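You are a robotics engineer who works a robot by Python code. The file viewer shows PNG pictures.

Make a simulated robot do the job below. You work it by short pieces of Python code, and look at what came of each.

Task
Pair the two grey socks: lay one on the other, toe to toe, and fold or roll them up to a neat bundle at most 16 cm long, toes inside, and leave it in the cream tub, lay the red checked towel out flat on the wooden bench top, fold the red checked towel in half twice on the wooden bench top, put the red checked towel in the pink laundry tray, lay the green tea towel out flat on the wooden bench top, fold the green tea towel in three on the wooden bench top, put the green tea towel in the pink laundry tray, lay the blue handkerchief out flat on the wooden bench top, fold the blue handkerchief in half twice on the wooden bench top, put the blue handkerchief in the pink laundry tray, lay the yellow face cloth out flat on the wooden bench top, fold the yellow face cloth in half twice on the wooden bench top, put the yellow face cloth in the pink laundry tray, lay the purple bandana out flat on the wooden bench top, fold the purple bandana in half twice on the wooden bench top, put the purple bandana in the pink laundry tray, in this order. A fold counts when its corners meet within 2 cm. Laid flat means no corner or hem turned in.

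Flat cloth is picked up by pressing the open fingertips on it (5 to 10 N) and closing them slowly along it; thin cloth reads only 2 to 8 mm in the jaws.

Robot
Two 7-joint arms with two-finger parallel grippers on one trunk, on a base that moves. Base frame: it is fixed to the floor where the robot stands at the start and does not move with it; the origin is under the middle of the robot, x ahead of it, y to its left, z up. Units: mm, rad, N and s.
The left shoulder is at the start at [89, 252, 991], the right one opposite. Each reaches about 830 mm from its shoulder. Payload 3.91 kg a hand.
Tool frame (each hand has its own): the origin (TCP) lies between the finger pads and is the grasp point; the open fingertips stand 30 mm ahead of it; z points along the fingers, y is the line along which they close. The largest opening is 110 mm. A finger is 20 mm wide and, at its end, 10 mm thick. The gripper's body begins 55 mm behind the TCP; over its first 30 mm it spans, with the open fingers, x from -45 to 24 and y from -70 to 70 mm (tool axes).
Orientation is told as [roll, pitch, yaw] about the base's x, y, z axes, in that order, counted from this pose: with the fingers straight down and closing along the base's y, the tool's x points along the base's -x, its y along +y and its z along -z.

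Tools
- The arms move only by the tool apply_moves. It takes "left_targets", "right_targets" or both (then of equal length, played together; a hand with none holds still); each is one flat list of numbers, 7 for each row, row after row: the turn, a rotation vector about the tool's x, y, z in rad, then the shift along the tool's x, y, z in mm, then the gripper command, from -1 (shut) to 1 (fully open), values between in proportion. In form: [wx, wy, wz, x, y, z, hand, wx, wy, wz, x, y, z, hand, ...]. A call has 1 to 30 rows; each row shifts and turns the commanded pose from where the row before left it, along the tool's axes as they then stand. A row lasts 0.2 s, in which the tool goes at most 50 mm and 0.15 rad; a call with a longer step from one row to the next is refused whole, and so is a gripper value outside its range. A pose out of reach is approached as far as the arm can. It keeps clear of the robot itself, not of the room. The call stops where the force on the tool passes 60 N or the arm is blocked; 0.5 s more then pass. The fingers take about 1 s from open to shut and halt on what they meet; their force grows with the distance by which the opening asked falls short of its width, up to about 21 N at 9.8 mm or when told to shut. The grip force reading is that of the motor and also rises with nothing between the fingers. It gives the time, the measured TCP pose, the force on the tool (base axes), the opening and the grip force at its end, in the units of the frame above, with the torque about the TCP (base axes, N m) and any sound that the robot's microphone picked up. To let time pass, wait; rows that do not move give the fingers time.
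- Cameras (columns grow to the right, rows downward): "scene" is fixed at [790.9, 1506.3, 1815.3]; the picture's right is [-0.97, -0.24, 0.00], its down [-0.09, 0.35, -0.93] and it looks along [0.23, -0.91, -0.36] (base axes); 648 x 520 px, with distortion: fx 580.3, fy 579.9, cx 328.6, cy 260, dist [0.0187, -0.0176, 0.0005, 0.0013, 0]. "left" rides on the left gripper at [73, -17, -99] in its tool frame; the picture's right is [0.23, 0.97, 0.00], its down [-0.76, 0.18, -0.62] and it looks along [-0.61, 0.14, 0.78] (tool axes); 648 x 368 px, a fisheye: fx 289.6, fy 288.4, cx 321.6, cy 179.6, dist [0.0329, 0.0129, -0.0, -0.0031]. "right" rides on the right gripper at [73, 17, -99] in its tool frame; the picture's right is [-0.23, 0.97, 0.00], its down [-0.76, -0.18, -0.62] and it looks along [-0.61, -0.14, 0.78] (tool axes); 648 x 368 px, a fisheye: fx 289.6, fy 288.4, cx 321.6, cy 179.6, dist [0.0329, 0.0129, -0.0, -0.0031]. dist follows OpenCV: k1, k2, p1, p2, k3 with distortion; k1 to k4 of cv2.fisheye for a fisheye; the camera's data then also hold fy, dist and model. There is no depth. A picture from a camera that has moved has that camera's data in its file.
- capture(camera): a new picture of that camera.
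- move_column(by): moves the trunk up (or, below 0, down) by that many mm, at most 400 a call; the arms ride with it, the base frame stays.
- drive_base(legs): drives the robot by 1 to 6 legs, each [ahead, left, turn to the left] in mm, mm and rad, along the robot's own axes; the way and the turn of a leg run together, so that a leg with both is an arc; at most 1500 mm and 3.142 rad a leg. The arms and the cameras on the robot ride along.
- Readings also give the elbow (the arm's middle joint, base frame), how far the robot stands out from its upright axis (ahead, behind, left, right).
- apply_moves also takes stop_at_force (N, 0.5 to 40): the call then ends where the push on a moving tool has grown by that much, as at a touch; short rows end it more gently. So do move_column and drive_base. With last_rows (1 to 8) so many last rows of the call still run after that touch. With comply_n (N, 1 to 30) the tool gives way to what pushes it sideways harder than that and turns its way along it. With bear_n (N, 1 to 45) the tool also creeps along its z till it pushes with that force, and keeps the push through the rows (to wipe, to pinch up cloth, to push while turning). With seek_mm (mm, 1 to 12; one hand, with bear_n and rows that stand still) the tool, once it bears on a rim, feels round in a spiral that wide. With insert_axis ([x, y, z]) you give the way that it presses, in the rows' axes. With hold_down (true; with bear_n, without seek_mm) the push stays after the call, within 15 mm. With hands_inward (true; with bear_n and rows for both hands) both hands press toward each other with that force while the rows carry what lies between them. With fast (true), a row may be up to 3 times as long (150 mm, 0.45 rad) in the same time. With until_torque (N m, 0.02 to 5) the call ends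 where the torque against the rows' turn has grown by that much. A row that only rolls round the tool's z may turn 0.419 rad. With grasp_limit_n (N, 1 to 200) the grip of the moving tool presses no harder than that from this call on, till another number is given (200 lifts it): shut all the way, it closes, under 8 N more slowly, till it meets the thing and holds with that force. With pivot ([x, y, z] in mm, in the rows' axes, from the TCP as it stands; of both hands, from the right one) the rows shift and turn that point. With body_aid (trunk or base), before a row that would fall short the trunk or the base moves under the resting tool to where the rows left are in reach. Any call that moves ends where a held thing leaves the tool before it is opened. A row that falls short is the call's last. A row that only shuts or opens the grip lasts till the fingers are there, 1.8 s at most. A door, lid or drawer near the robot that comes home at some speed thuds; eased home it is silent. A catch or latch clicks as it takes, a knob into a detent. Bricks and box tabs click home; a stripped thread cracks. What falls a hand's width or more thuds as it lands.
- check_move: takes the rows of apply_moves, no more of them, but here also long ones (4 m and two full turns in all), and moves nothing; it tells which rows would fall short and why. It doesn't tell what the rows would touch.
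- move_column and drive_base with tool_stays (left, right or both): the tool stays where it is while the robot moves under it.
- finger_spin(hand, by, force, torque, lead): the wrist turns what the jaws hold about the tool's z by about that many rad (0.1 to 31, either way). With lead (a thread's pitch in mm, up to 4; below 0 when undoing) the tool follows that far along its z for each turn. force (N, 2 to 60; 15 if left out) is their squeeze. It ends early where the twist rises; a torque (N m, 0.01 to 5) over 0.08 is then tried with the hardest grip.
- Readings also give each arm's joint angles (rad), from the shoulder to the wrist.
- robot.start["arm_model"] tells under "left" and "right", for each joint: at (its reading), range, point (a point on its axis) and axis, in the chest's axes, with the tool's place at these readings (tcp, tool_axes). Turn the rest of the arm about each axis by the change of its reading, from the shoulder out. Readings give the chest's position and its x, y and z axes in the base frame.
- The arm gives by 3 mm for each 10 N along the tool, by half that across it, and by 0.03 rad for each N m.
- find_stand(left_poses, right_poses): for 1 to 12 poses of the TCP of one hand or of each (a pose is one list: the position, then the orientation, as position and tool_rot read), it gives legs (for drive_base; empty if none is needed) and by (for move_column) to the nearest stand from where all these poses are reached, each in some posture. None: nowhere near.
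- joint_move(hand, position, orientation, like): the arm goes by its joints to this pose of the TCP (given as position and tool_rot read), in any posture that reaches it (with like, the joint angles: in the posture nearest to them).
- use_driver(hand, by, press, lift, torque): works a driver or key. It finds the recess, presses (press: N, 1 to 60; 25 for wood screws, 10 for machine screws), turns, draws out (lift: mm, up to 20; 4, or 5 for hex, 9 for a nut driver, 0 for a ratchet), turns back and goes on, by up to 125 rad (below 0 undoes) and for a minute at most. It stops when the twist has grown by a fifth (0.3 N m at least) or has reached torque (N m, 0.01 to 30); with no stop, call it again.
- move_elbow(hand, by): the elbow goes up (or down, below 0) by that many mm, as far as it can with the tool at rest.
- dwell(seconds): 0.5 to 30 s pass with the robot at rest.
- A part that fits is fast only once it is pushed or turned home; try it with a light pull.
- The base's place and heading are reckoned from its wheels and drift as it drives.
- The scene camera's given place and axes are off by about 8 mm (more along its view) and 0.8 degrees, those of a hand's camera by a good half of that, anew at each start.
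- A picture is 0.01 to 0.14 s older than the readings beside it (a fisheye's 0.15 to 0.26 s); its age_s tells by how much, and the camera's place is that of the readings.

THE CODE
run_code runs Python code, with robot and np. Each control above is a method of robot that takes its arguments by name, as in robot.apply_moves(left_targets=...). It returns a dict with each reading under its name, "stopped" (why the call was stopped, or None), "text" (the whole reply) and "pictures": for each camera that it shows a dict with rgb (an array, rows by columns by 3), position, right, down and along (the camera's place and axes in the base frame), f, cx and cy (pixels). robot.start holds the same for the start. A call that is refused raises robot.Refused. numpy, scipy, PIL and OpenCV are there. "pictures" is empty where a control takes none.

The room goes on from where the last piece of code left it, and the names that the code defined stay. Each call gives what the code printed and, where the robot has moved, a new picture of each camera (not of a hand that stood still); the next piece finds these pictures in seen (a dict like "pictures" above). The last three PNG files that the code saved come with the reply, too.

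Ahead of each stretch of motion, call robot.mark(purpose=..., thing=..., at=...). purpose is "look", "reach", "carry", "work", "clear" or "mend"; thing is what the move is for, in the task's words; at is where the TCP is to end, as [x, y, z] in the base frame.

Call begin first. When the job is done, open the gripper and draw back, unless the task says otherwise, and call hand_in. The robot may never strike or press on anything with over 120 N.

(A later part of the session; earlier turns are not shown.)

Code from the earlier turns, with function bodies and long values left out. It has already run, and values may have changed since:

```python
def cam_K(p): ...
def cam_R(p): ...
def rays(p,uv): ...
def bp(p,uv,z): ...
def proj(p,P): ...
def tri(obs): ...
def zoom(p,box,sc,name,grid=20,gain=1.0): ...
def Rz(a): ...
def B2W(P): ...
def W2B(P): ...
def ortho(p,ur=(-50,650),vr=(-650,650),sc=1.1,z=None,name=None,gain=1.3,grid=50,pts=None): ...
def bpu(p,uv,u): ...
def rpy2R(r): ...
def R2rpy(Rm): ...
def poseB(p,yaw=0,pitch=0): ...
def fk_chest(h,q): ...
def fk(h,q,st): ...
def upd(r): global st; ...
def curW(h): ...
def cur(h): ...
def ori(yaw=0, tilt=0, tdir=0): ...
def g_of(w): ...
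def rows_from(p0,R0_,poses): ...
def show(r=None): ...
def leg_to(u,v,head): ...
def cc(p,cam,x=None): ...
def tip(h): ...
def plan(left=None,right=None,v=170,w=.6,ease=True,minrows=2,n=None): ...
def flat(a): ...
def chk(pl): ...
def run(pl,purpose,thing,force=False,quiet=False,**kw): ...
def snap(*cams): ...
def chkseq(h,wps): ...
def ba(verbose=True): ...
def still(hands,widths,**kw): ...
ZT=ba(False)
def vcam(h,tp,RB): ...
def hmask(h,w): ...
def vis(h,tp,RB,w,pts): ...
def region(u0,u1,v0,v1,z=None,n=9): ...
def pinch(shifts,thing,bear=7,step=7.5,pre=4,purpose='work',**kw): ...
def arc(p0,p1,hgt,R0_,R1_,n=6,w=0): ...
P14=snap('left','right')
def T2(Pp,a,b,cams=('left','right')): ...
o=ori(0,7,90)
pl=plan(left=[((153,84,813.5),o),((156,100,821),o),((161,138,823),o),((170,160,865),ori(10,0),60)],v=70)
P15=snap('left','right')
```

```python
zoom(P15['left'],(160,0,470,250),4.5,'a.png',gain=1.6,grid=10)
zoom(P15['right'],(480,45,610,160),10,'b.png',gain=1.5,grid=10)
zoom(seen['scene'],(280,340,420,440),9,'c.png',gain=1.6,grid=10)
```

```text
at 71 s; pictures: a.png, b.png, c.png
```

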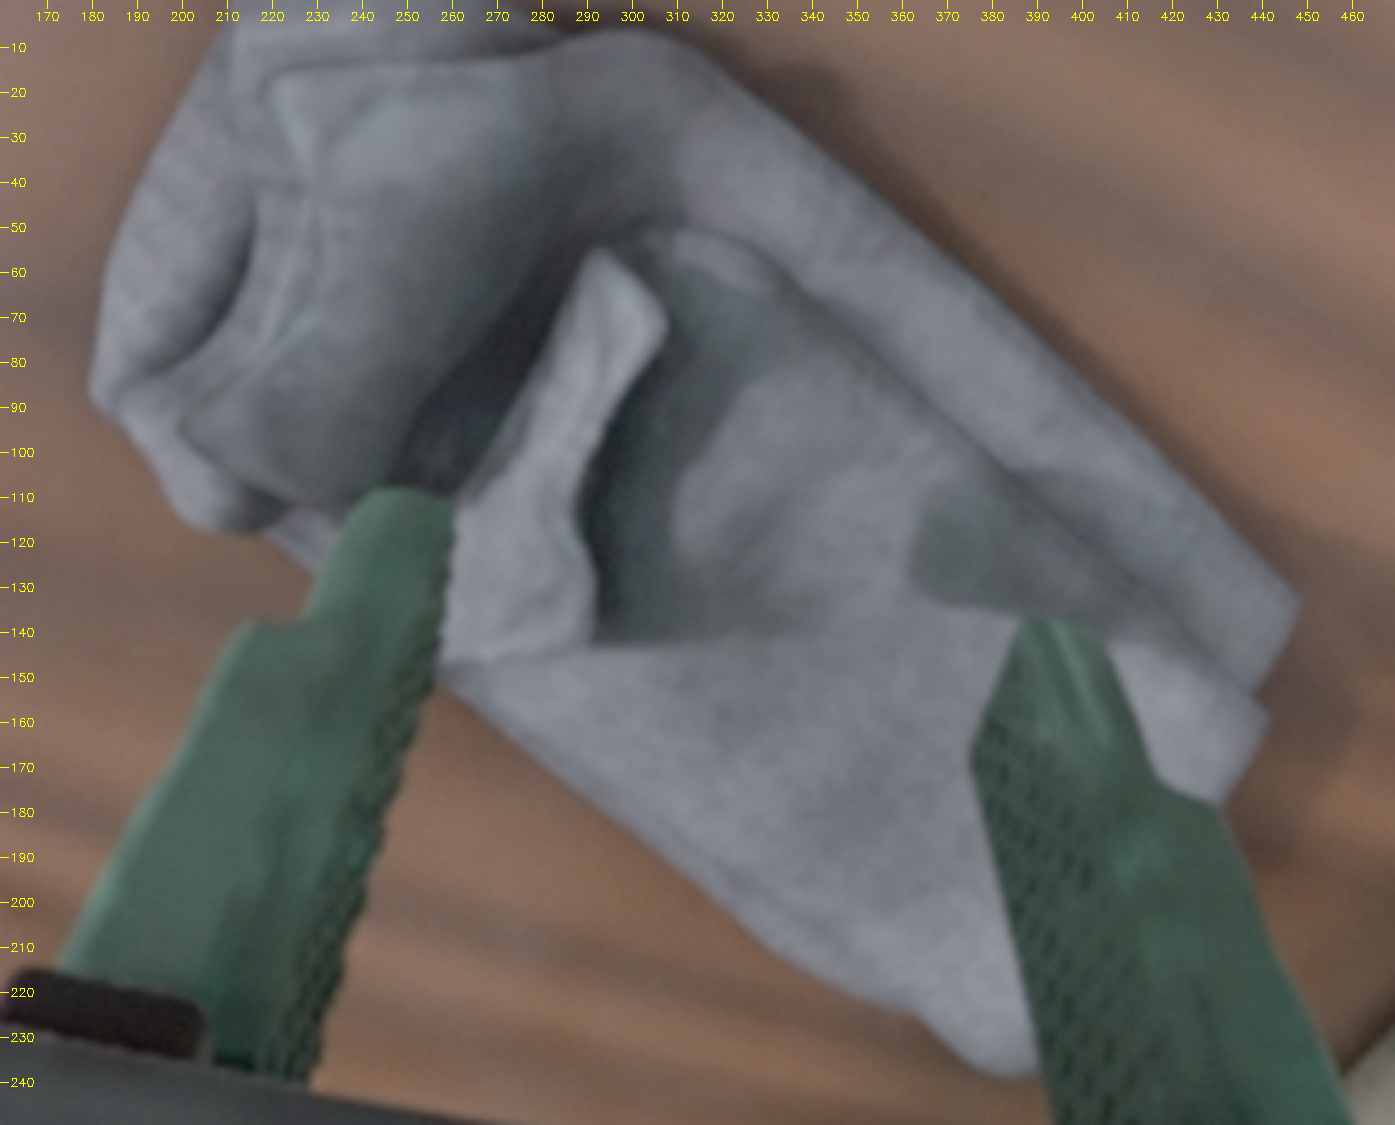

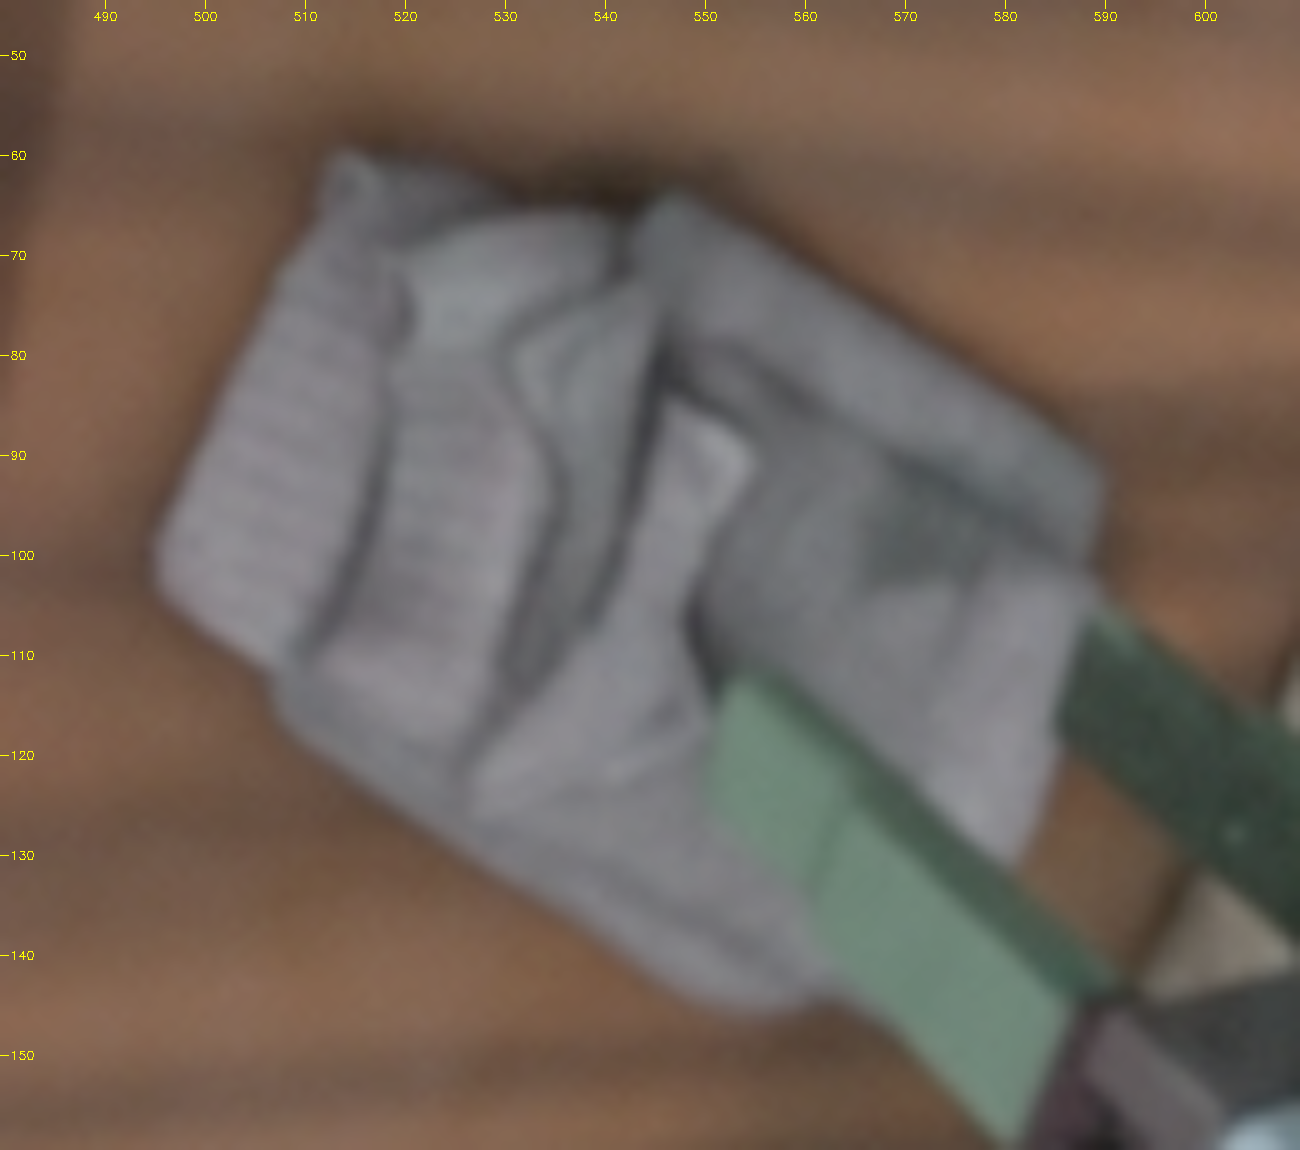

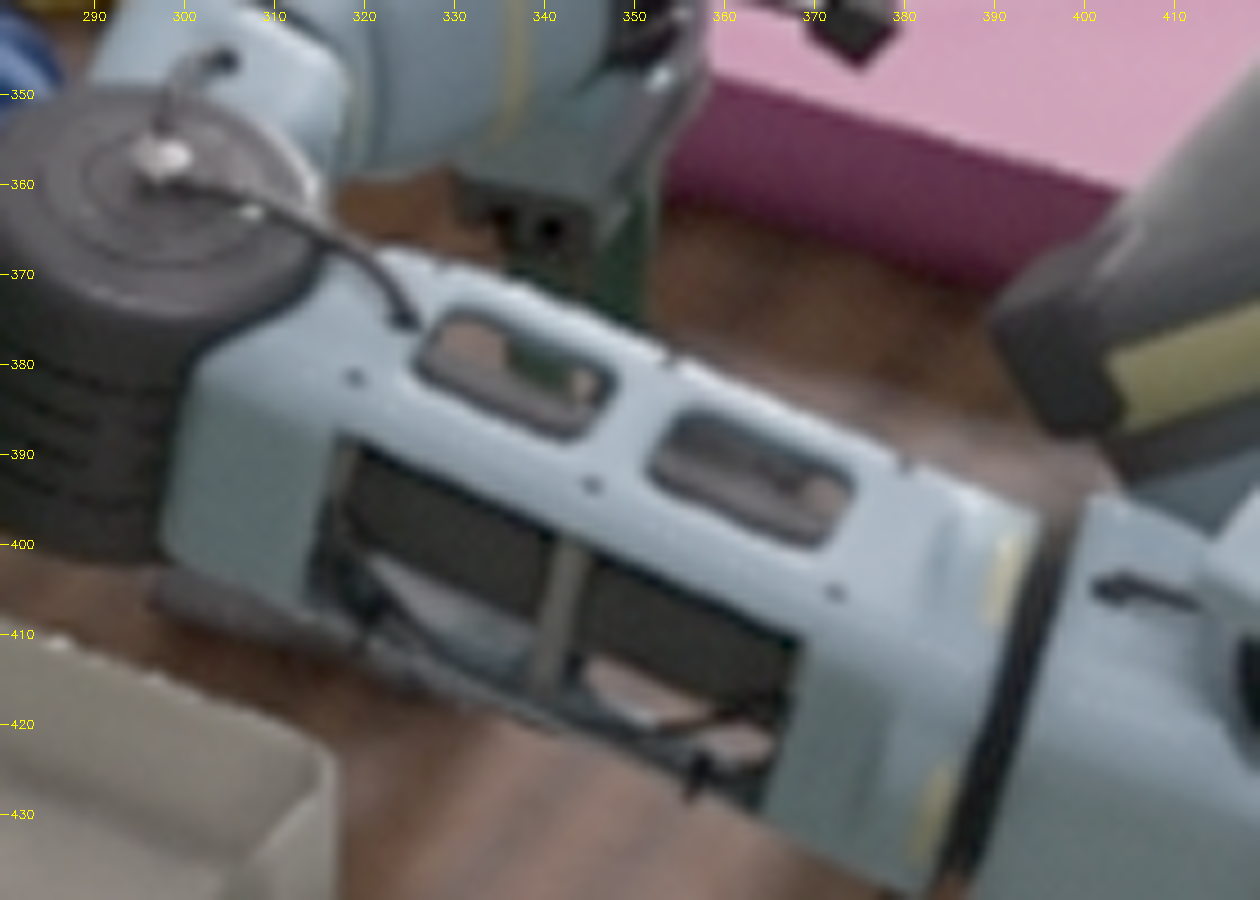

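```python
for n,a,b in [('Atoe near tip',(220,17),(530,80)),('Atoe notch',(230,50),(535,95)),('Bcuff far',(181,88),(510,110)),('Bcurl tip',(308,71),(555,90)),('Bcurl far',(258,147),(527,126)),('F1 near',(448,133),(590,92)),('heel',(330,210),(552,146))]: print(n,T2(P15,a,b))
cl=cc(P15['left'],'left')
for z in(810,825,840): print(z,W2B(bp(cl,[(190,45),(215,55),(230,50),(262,80),(283,90),(290,125)],z)).round()[:,:2].tolist())
```

```text
Atoe near tip (array([136.,  89., 832.]), np.float64(1.2))
Atoe notch (array([152., 100., 839.]), np.float64(3.4))
Bcuff far (array([185.,  74., 828.]), np.float64(0.8))
Bcurl tip (array([148., 142., 833.]), np.float64(0.9))
Bcurl far (array([219., 131., 814.]), np.float64(1.9))
F1 near (array([154., 251., 814.]), np.float64(1.0))
heel (array([254., 202., 820.]), np.float64(3.5))
810 [[162.0, 68.0], [164.0, 86.0], [158.0, 94.0], [170.0, 119.0], [172.0, 134.0], [194.0, 147.0]]
825 [[157.0, 74.0], [159.0, 90.0], [153.0, 97.0], [164.0, 120.0], [166.0, 134.0], [186.0, 145.0]]
840 [[152.0, 79.0], [153.0, 93.0], [148.0, 100.0], [158.0, 121.0], [160.0, 133.0], [178.0, 144.0]]
at 71 s; pictures: none, as the robot has not moved
```

```python
o=ori(-14,8,76)
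r=run(plan(left=[((163,105,868),ori(-8,4,76),56),((160,94,850),o,54),((159,92,817),o,54)],v=90),'mend','grey socks',quiet=True)
r=run(plan(left=[((160,95,818),o,0)],n=5,ease=False),'work','grey socks',quiet=True)
r=still(['left'],[0])
P16=snap('left','right')
zoom(P16['right'],(480,45,610,160),8,'b.png',gain=1.5,grid=10)
```

```text
t 74.9 stopped: None
left: tcp[160.9  90.4 846.7] tip[161.8  94.2 817. ] z[ 0.03  0.13 -0.99] y[0.24 0.96 0.13] w=6.1 gf=11.0 F=[-0.5, -0.5, 0.0] q=[ 2.38  0.01 -1.63  1.64 -1.42  1.63 -1.77] el=[ 137.  374. 1050.]
right: tcp[  97.6 -190.6 1029.3] tip[  99.4 -188.7  999.4] z[ 0.06  0.06 -1.  ] y[-0.18  0.98  0.05] w=54.4 gf=0.1 F=[-0.4, -0.3, -0.5] q=[ 2.62  1.26 -1.25  2.11 -1.06  2.   -2.31] el=[ -70. -410. 1054.]
at 75 s; pictures: scene, left, b.png
```

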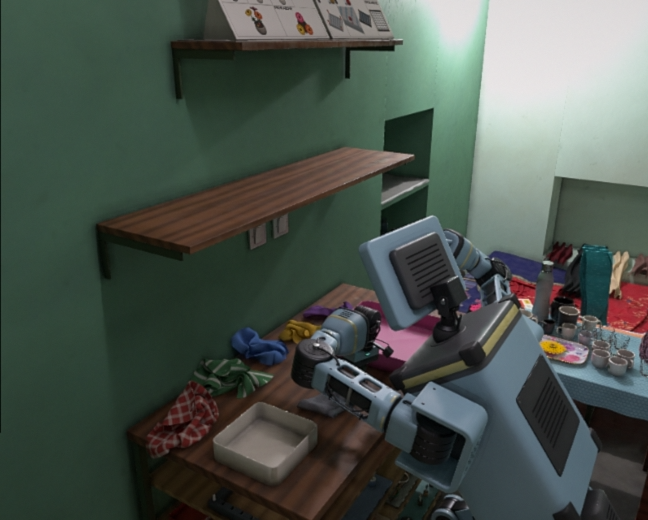

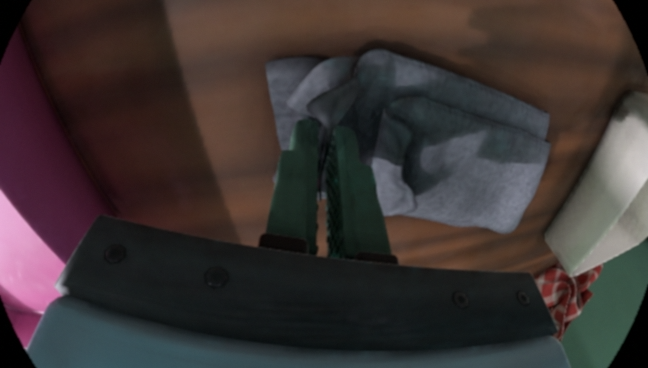

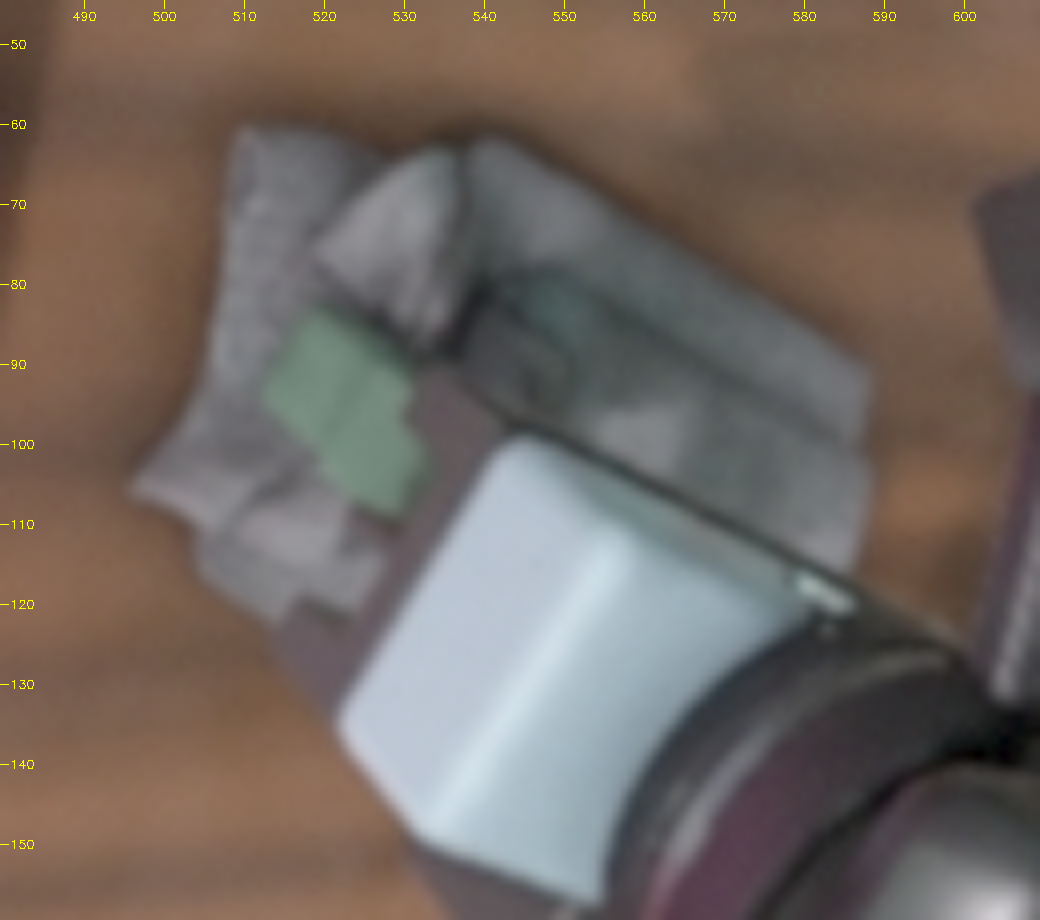

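```python
o=ori(-14,36,-104)
pl=plan(left=[((163,100,832),ori(-14,4,-104),0),((167,117,836),ori(-14,22,-104)),((170,130,826),o)],v=50,w=.5)
r=run(pl,'work','grey socks')
P17=snap('left','right')
zoom(P17['right'],(480,45,610,160),8,'b.png',gain=1.5,grid=10)
```

```text
rows 10
t 77.2 stopped: None
left: tcp[173.2 146.5 849.4] tip[169.  129.5 825. ] z[-0.14 -0.56 -0.81] y[ 0.2   0.79 -0.58] w=6.1 gf=11.6 F=[-0.4, -0.4, 1.0] q=[ 2.06  0.53 -1.37  1.92 -1.36  1.17 -2.06] el=[108. 545. 960.]
right: tcp[  97.5 -190.6 1029.3] tip[  99.3 -188.7  999.4] z[ 0.06  0.06 -1.  ] y[-0.18  0.98  0.05] w=54.4 gf=0.0 F=[0.7, 0.0, 0.1] q=[ 2.61  1.26 -1.25  2.11 -1.06  2.   -2.31] el=[ -69. -411. 1052.]
at 77 s; pictures: scene, left, b.png
```

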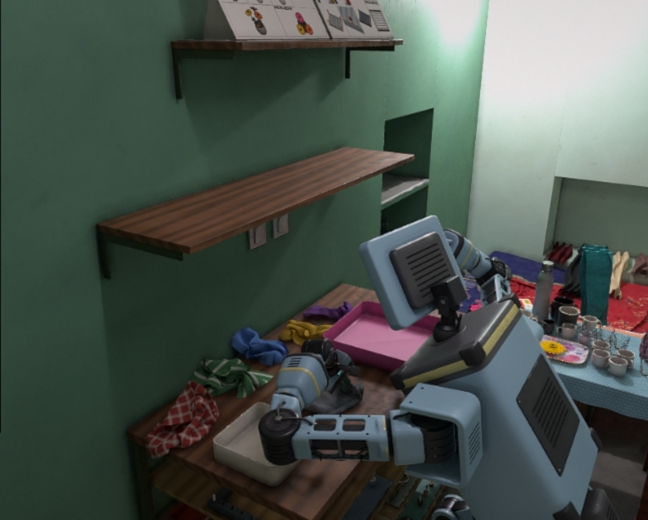

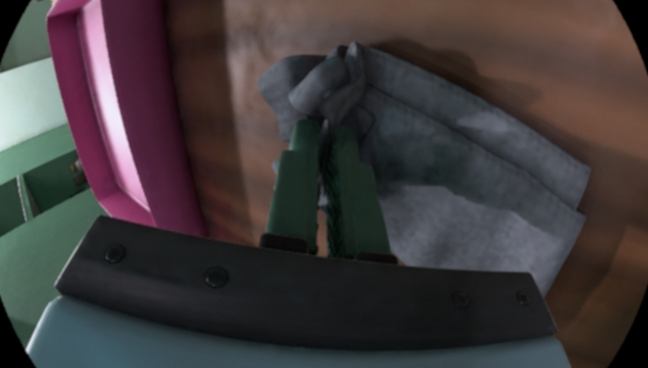

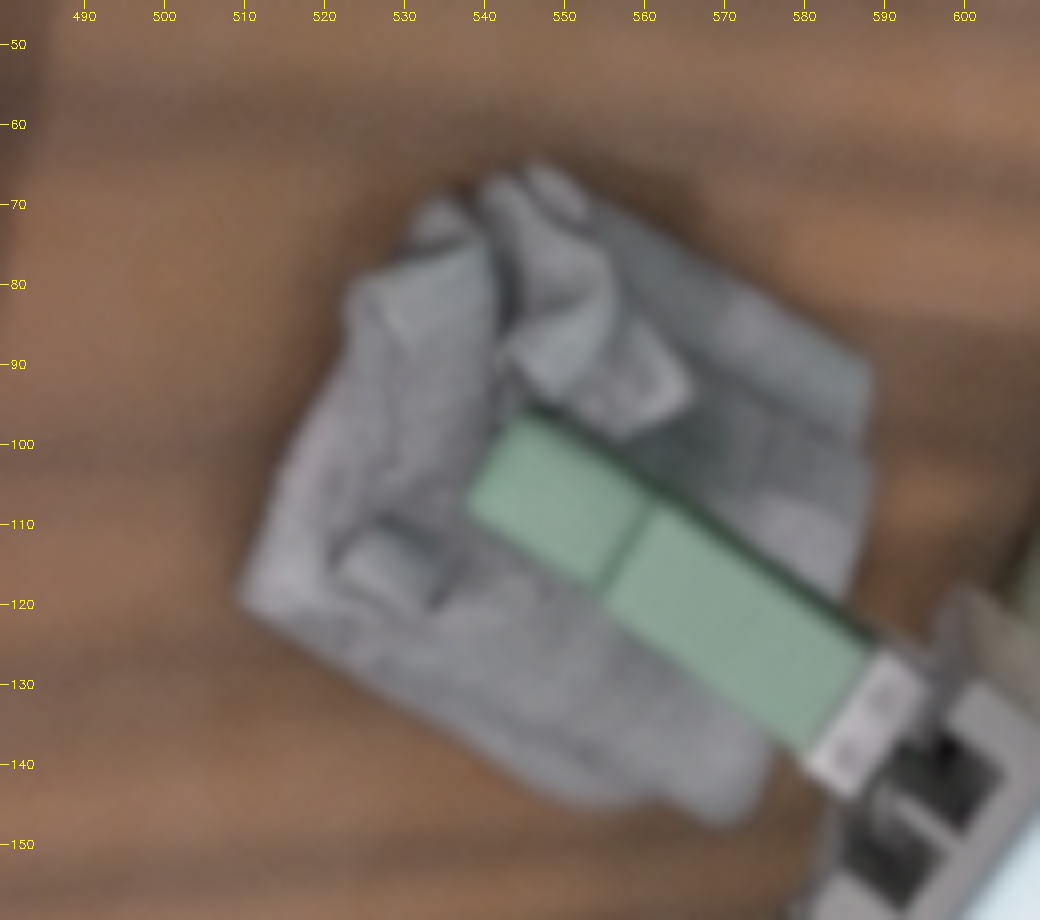

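```python
pl=plan(left=[((171,134,833),o,32),((178,162,840),ori(-10,26,-104),32),((190,200,870),ori(0,10,-100),50),((200,235,868),ori(10,4,-80),54)],v=90,w=.5)
r=run(pl,'clear','grey socks')
P18=snap('left','right')
zoom(P18['right'],(480,45,610,160),8,'b.png',gain=1.5,grid=10);ortho(cc(P18['left'],'left'),ur=(80,310),vr=(20,340),sc=4,z=ZT+10,name='a.png');
```

```text
rows 11
t 79.9 stopped: None
left: tcp[199.9 237.1 897.2] tip[200.2 234.7 867.3] z[ 0.01 -0.08 -1.  ] y[-0.17  0.98 -0.08] w=53.5 gf=0.1 F=[-0.4, -0.2, -0.5] q=[ 2.38  0.53 -1.5   1.88 -1.37  1.59 -1.61] el=[ 107.  544. 1049.]
right: tcp[  97.6 -190.6 1029.2] tip[  99.5 -188.8  999.3] z[ 0.06  0.06 -1.  ] y[-0.18  0.98  0.05] w=54.4 gf=0.0 F=[0.6, -0.7, 0.2] q=[ 2.61  1.26 -1.25  2.12 -1.06  2.   -2.31] el=[ -73. -410. 1056.]
at 80 s; pictures: scene, left, b.png, a.png
```

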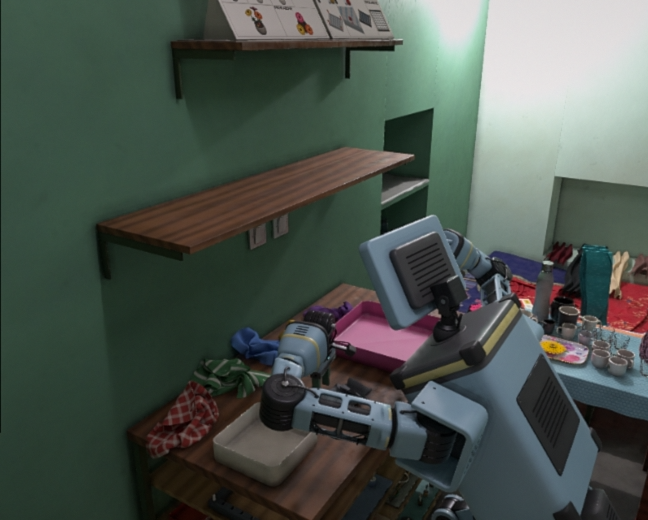

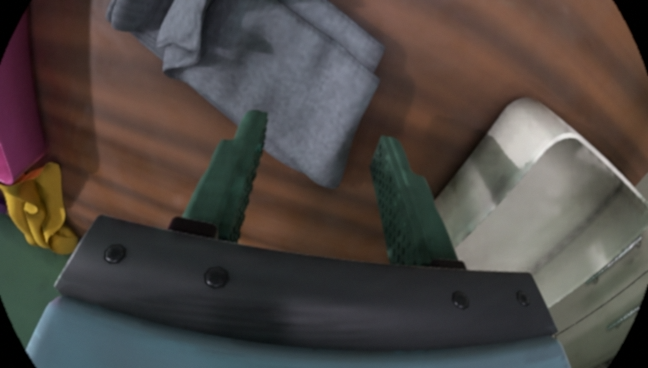

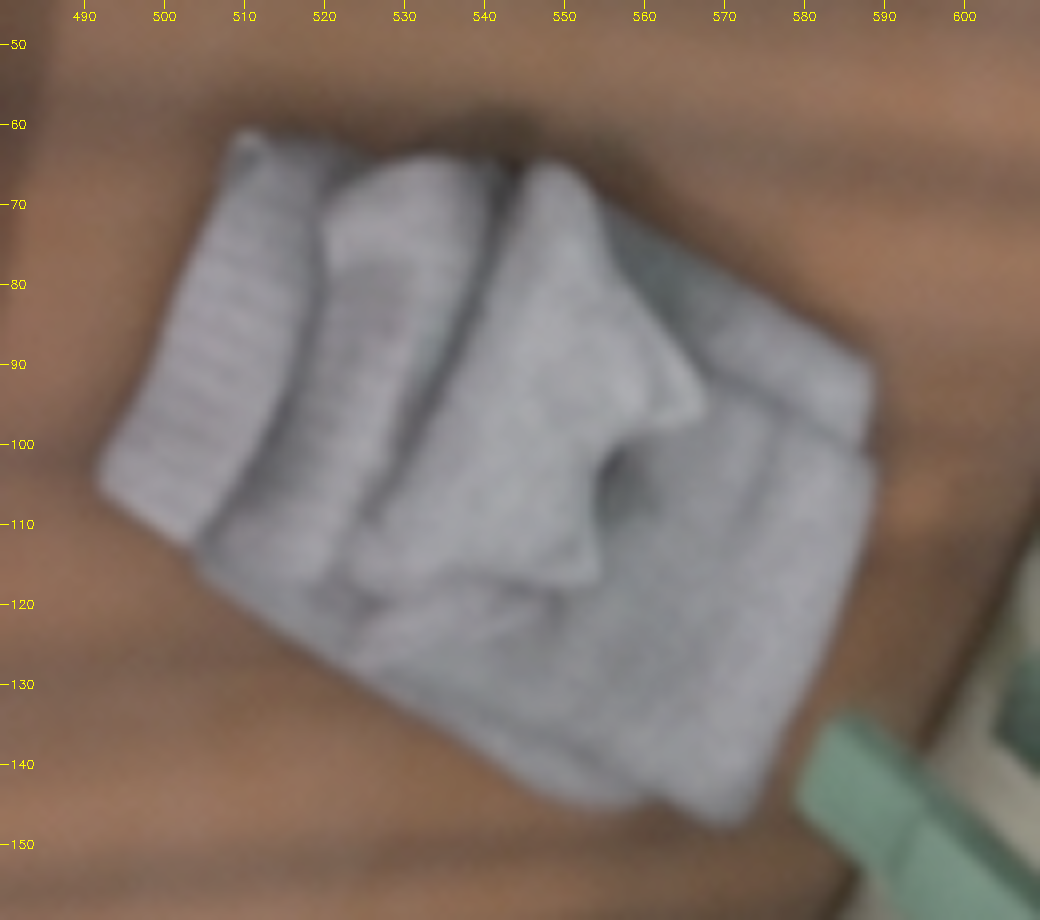

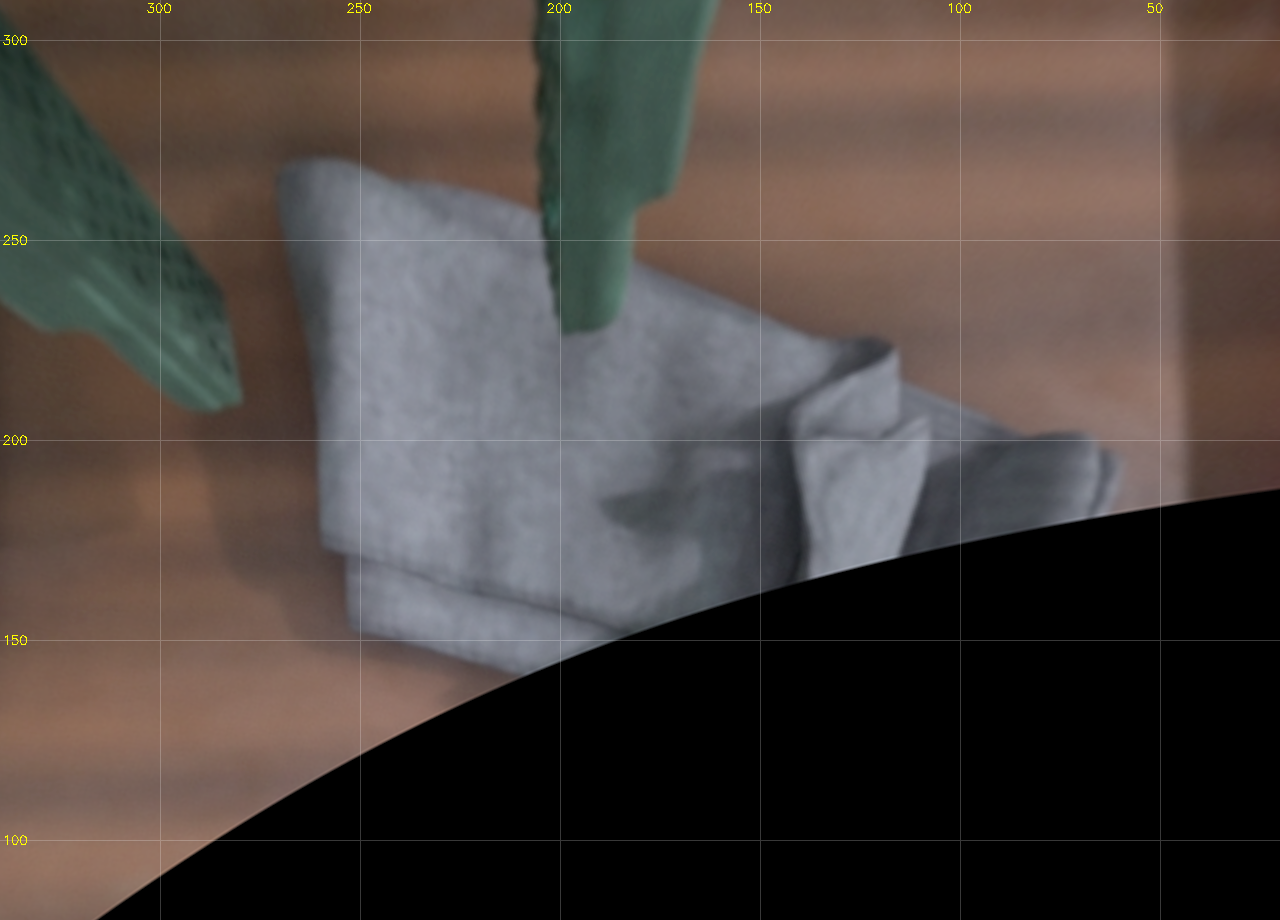

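```python
r=run(plan(left=[((206,247,840),ori(6,7,-84),44),((206,247,811),)],v=90),'reach','grey socks',quiet=True)
r=pinch({'left':(2,-17,0)},'grey socks')
o=ori(-25,15,75)
pl=plan(left=[((206,226,835),ori(4,0)),((195,190,875),ori(-5,4,75)),((180,145,886),ori(-14,9,75)),((170,110,868),ori(-22,13,75)),((166,98,836),o)],v=100)
print(chk(pl))
```

```text
t 83.5 stopped: None
left: tcp[208.8 234.3 836.1] tip[209.5 230.7 806.3] z[ 0.02 -0.12 -0.99] y[-0.1   0.99 -0.12] w=7.3 gf=14.9 F=[0.4, 2.2, 6.8] q=[ 2.25  0.55 -1.56  1.9  -1.5   1.48 -1.7 ] el=[ 109.  550. 1013.]
right: tcp[  96.9 -190.4 1030. ] tip[  98.9 -188.6 1000.1] z[ 0.06  0.06 -1.  ] y[-0.18  0.98  0.05] w=54.4 gf=0.0 F=[0.1, 0.1, 0.3] q=[ 2.6   1.26 -1.25  2.12 -1.07  1.99 -2.31] el=[ -74. -411. 1055.]
every row is in reach
at 84 s; pictures: scene, left
```

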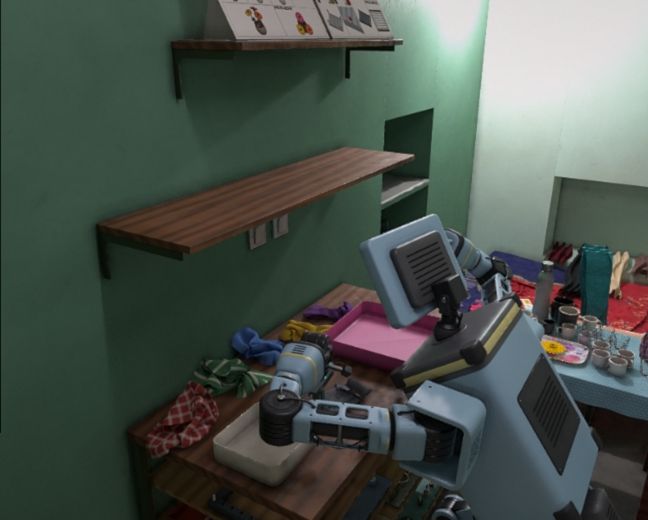

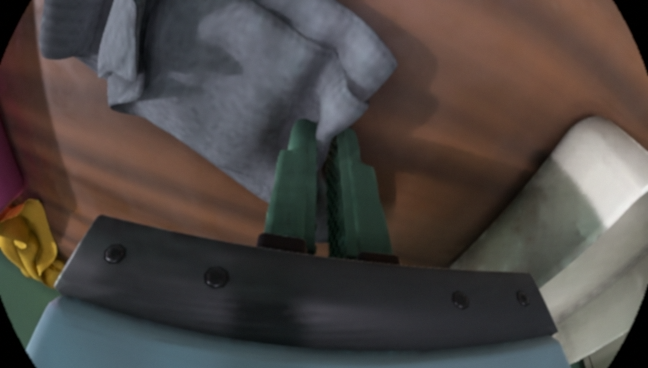

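```python
r=run(pl,'work','grey socks')
P19=snap('left','right')
zoom(P19['right'],(470,45,600,160),8,'b.png',gain=1.5,grid=10);zoom(P19['left'],(200,0,480,250),4.5,'a.png',gain=1.5,grid=10)
```

```text
rows 12
t 86.4 stopped: None
left: tcp[166.   90.  863.1] tip[167.8  97.6 834.1] z[ 0.06  0.25 -0.97] y[0.42 0.87 0.25] w=7.3 gf=14.7 F=[0.5, -0.2, 0.5] q=[ 2.44 -0.07 -1.66  1.55 -1.39  1.73 -1.99] el=[ 130.  350. 1071.]
right: tcp[  97.2 -190.7 1030. ] tip[  99.1 -188.8 1000.1] z[ 0.06  0.06 -1.  ] y[-0.18  0.98  0.05] w=54.4 gf=0.0 F=[-0.4, 0.2, -0.2] q=[ 2.6   1.26 -1.25  2.12 -1.07  2.   -2.31] el=[ -73. -411. 1058.]
at 87 s; pictures: scene, left, b.png, a.png
```

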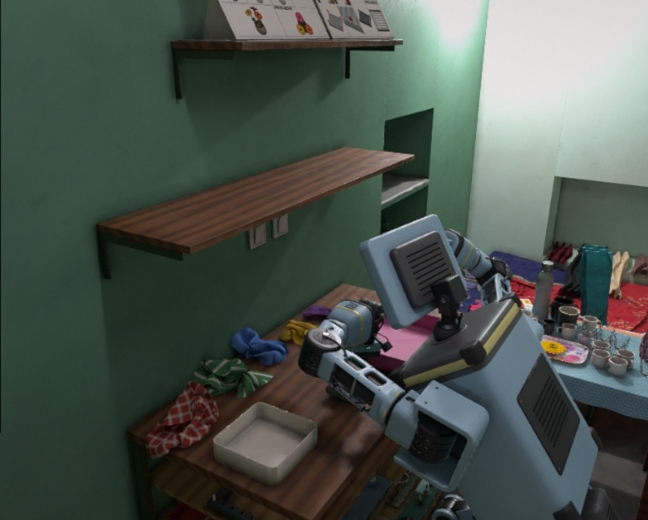

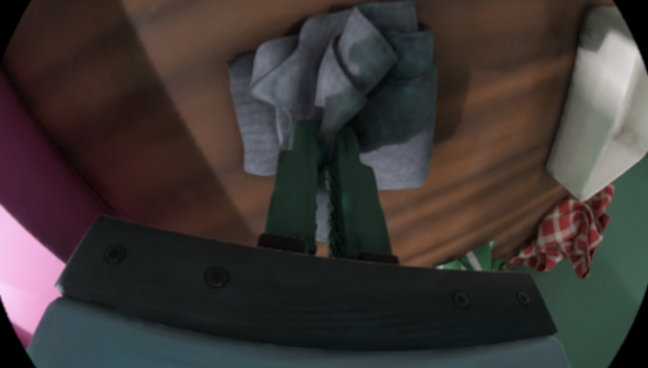

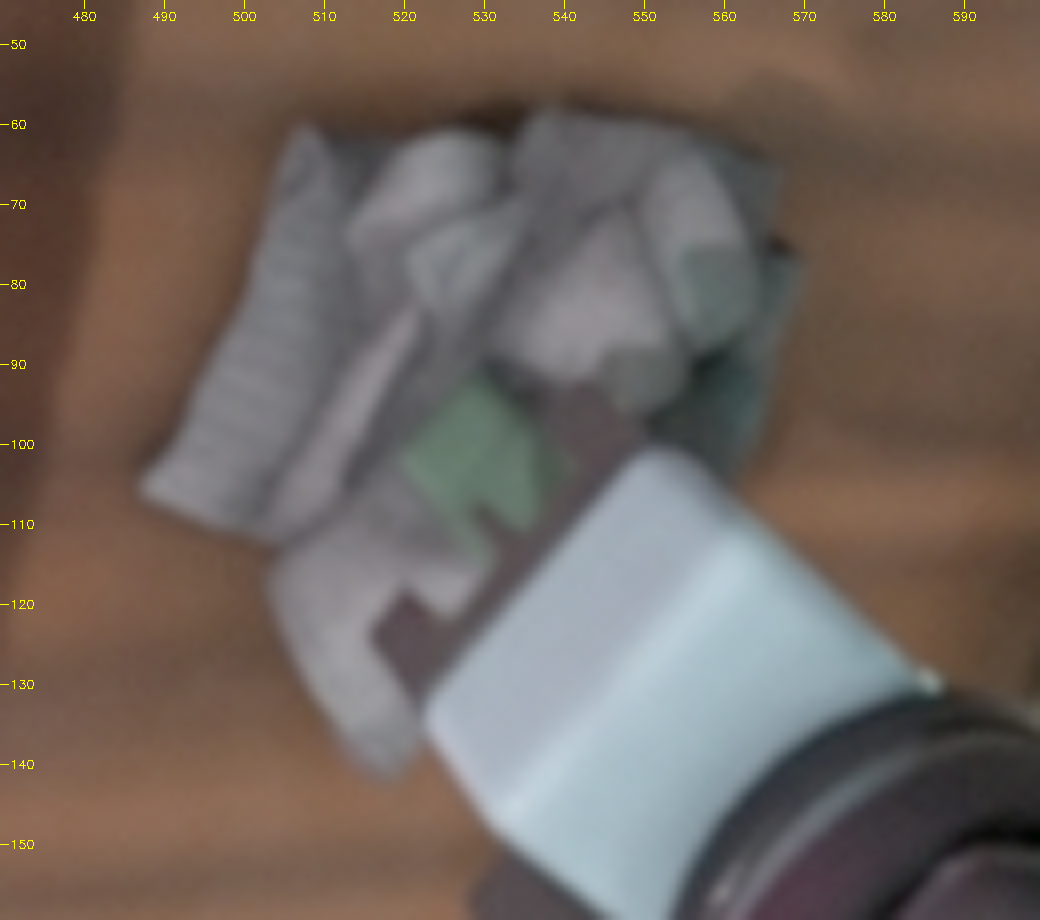

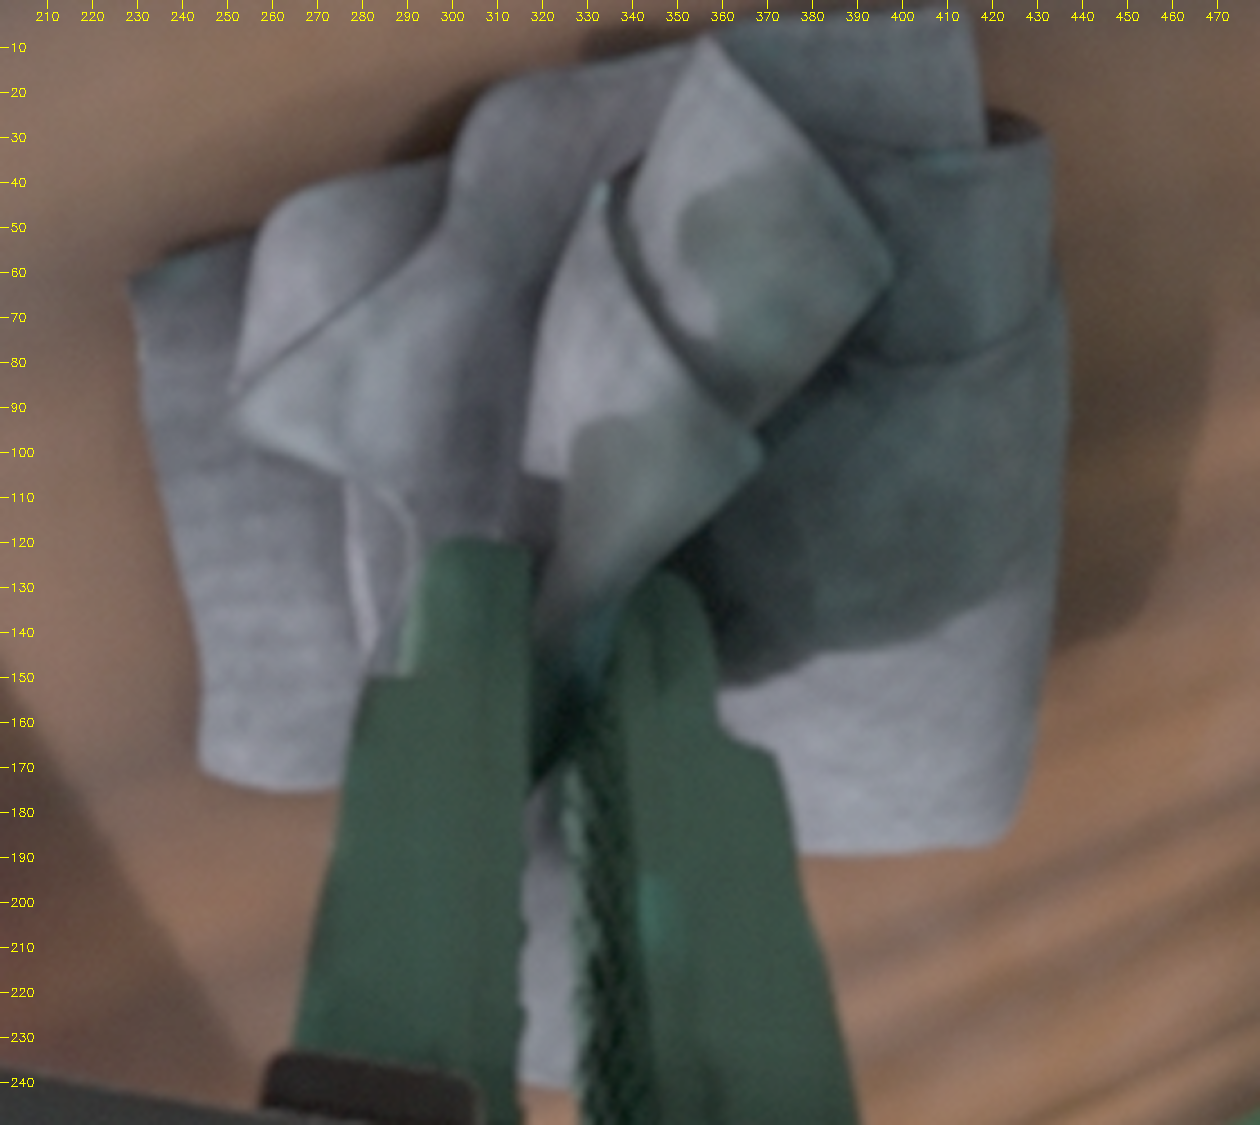

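```python
for o in (ori(-14,12,100),ori(-14,8,120),ori(-14,0)):
    pl=plan(left=[((163,88,848),None),((153,68,846),o),((150,62,830),o)],v=60);t=chk(pl);print(t[:100])
    if t.startswith('every'): break
r=run(pl,'work','grey socks')
P20=snap('left','right')
zoom(P20['right'],(470,45,600,160),8,'b.png',gain=1.5,grid=10);zoom(P20['left'],(200,0,480,250),4.5,'a.png',gain=1.5,grid=10)
```

```text
every row is in reach
rows 7
t 88.7 stopped: None
left: tcp[149.1  55.9 857.8] tip[147.9  62.1 828.5] z[-0.04  0.21 -0.98] y[0.24 0.95 0.19] w=7.3 gf=14.9 F=[0.6, -0.4, 1.0] q=[ 2.4  -0.15 -1.64  1.44 -1.32  1.71 -1.81] el=[ 131.  322. 1060.]
right: tcp[  97.3 -190.6 1029.9] tip[  99.2 -188.8 1000. ] z[ 0.06  0.06 -1.  ] y[-0.18  0.98  0.05] w=54.4 gf=0.0 F=[-0.4, 0.7, -0.1] q=[ 2.6   1.26 -1.25  2.12 -1.07  2.   -2.31] el=[ -73. -411. 1058.]
at 89 s; pictures: scene, left, b.png, a.png
```

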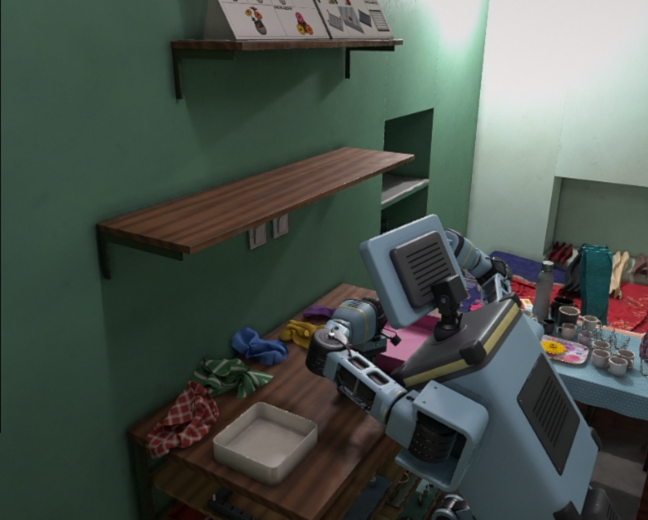

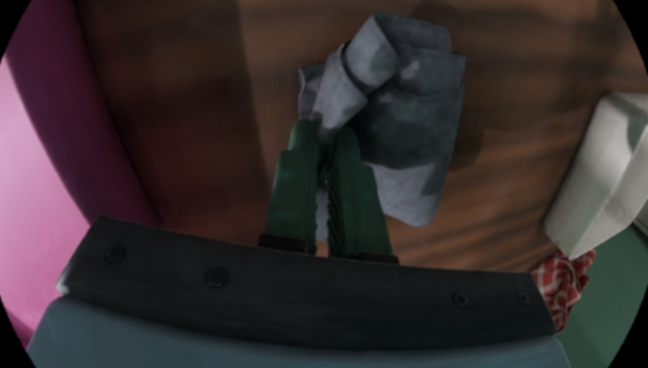

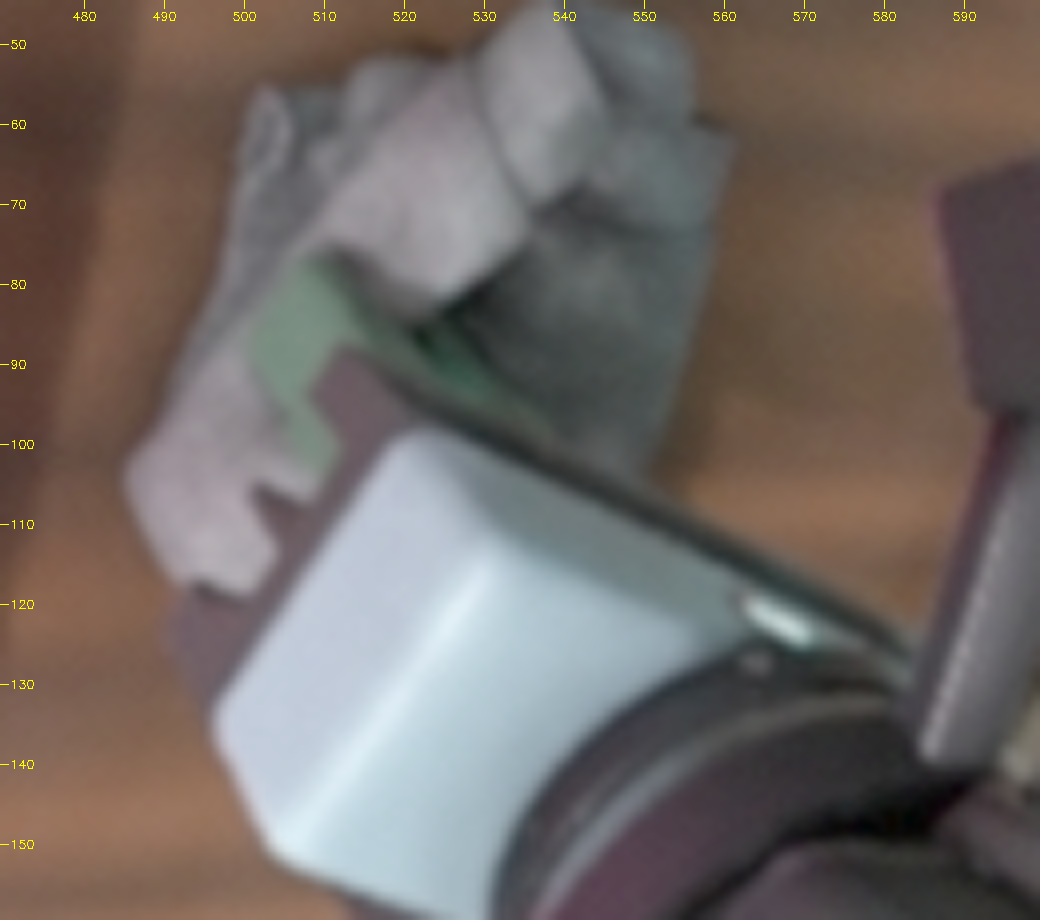

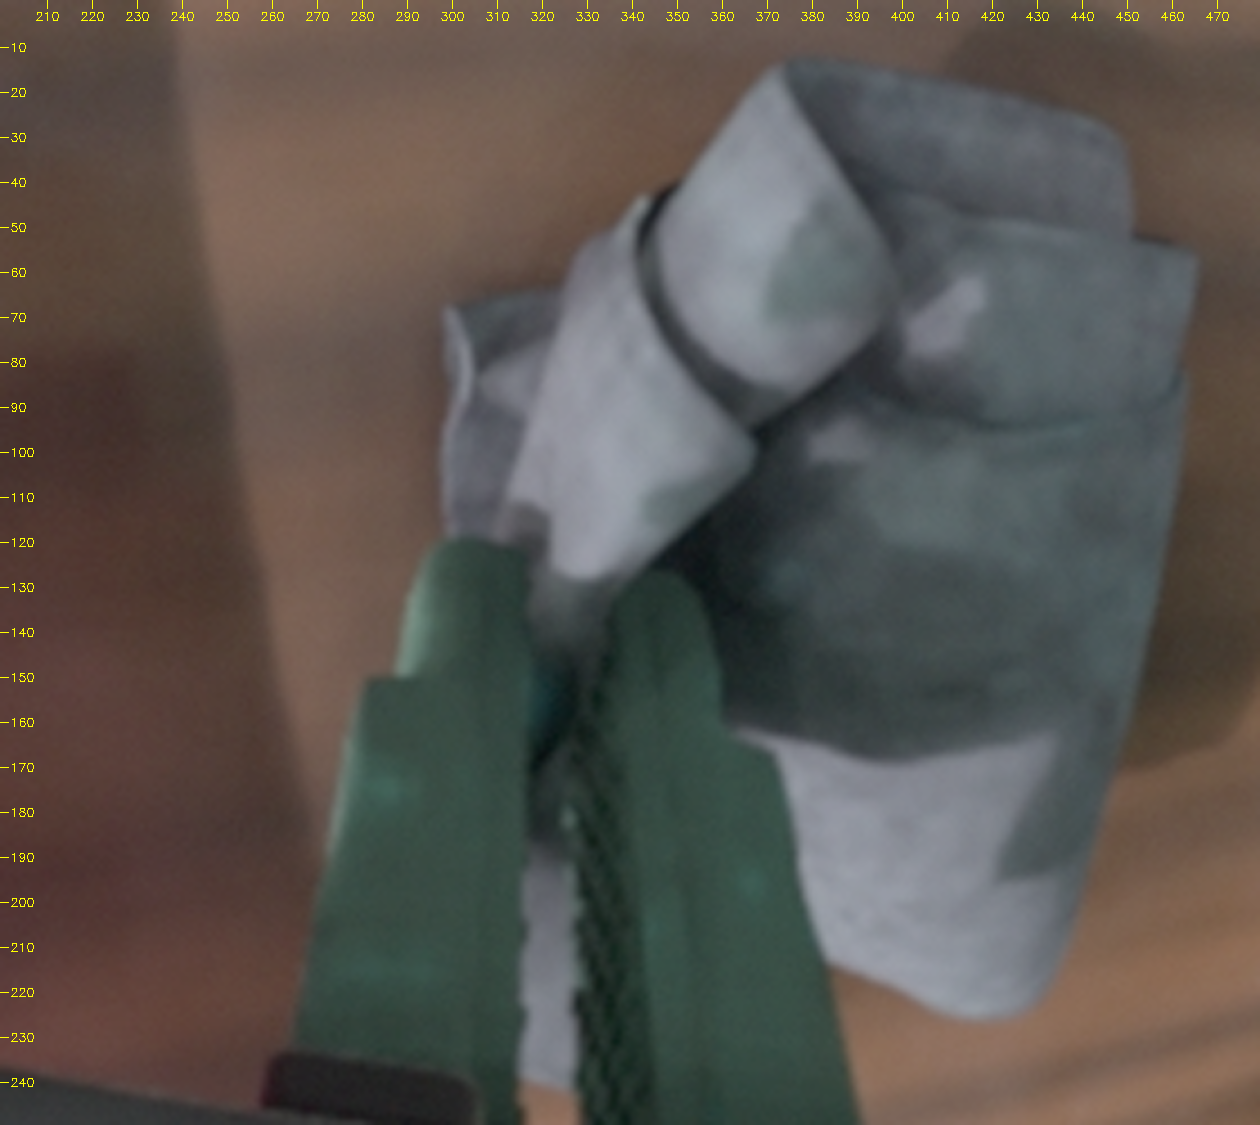

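```python
pl=plan(left=[((148,60,831),None,44),((143,38,831),ori(-14,6,100)),((138,16,833),ori(-14,0)),((140,25,880),ori(-8,0),70),((140,70,915),ori(0,0),100)],v=70)
r=run(pl,'clear','grey socks')
P21=snap('left','right')
zoom(P21['right'],(450,30,600,160),8,'b.png',gain=1.5,grid=10);ortho(cc(P21['left'],'left'),ur=(60,290),vr=(-20,220),sc=4,z=ZT+20,name='a.png');
```

```text
rows 15
t 92.6 stopped: None
left: tcp[140.6  69.5 945.1] tip[140.8  69.4 915.1] z[ 0.01 -0.   -1.  ] y[ 0.  1. -0.] w=99.9 gf=0.1 F=[0.8, 0.3, 0.4] q=[ 2.51  0.01 -1.48  1.61 -1.26  1.65 -1.52] el=[ 124.  376. 1100.]
right: tcp[  97.4 -190.7 1029.9] tip[  99.2 -188.9 1000. ] z[ 0.06  0.06 -1.  ] y[-0.18  0.98  0.05] w=54.4 gf=0.0 F=[-0.6, -0.7, -0.1] q=[ 2.61  1.26 -1.25  2.12 -1.07  2.   -2.31] el=[ -72. -412. 1057.]
at 93 s; pictures: scene, left, b.png, a.png
```

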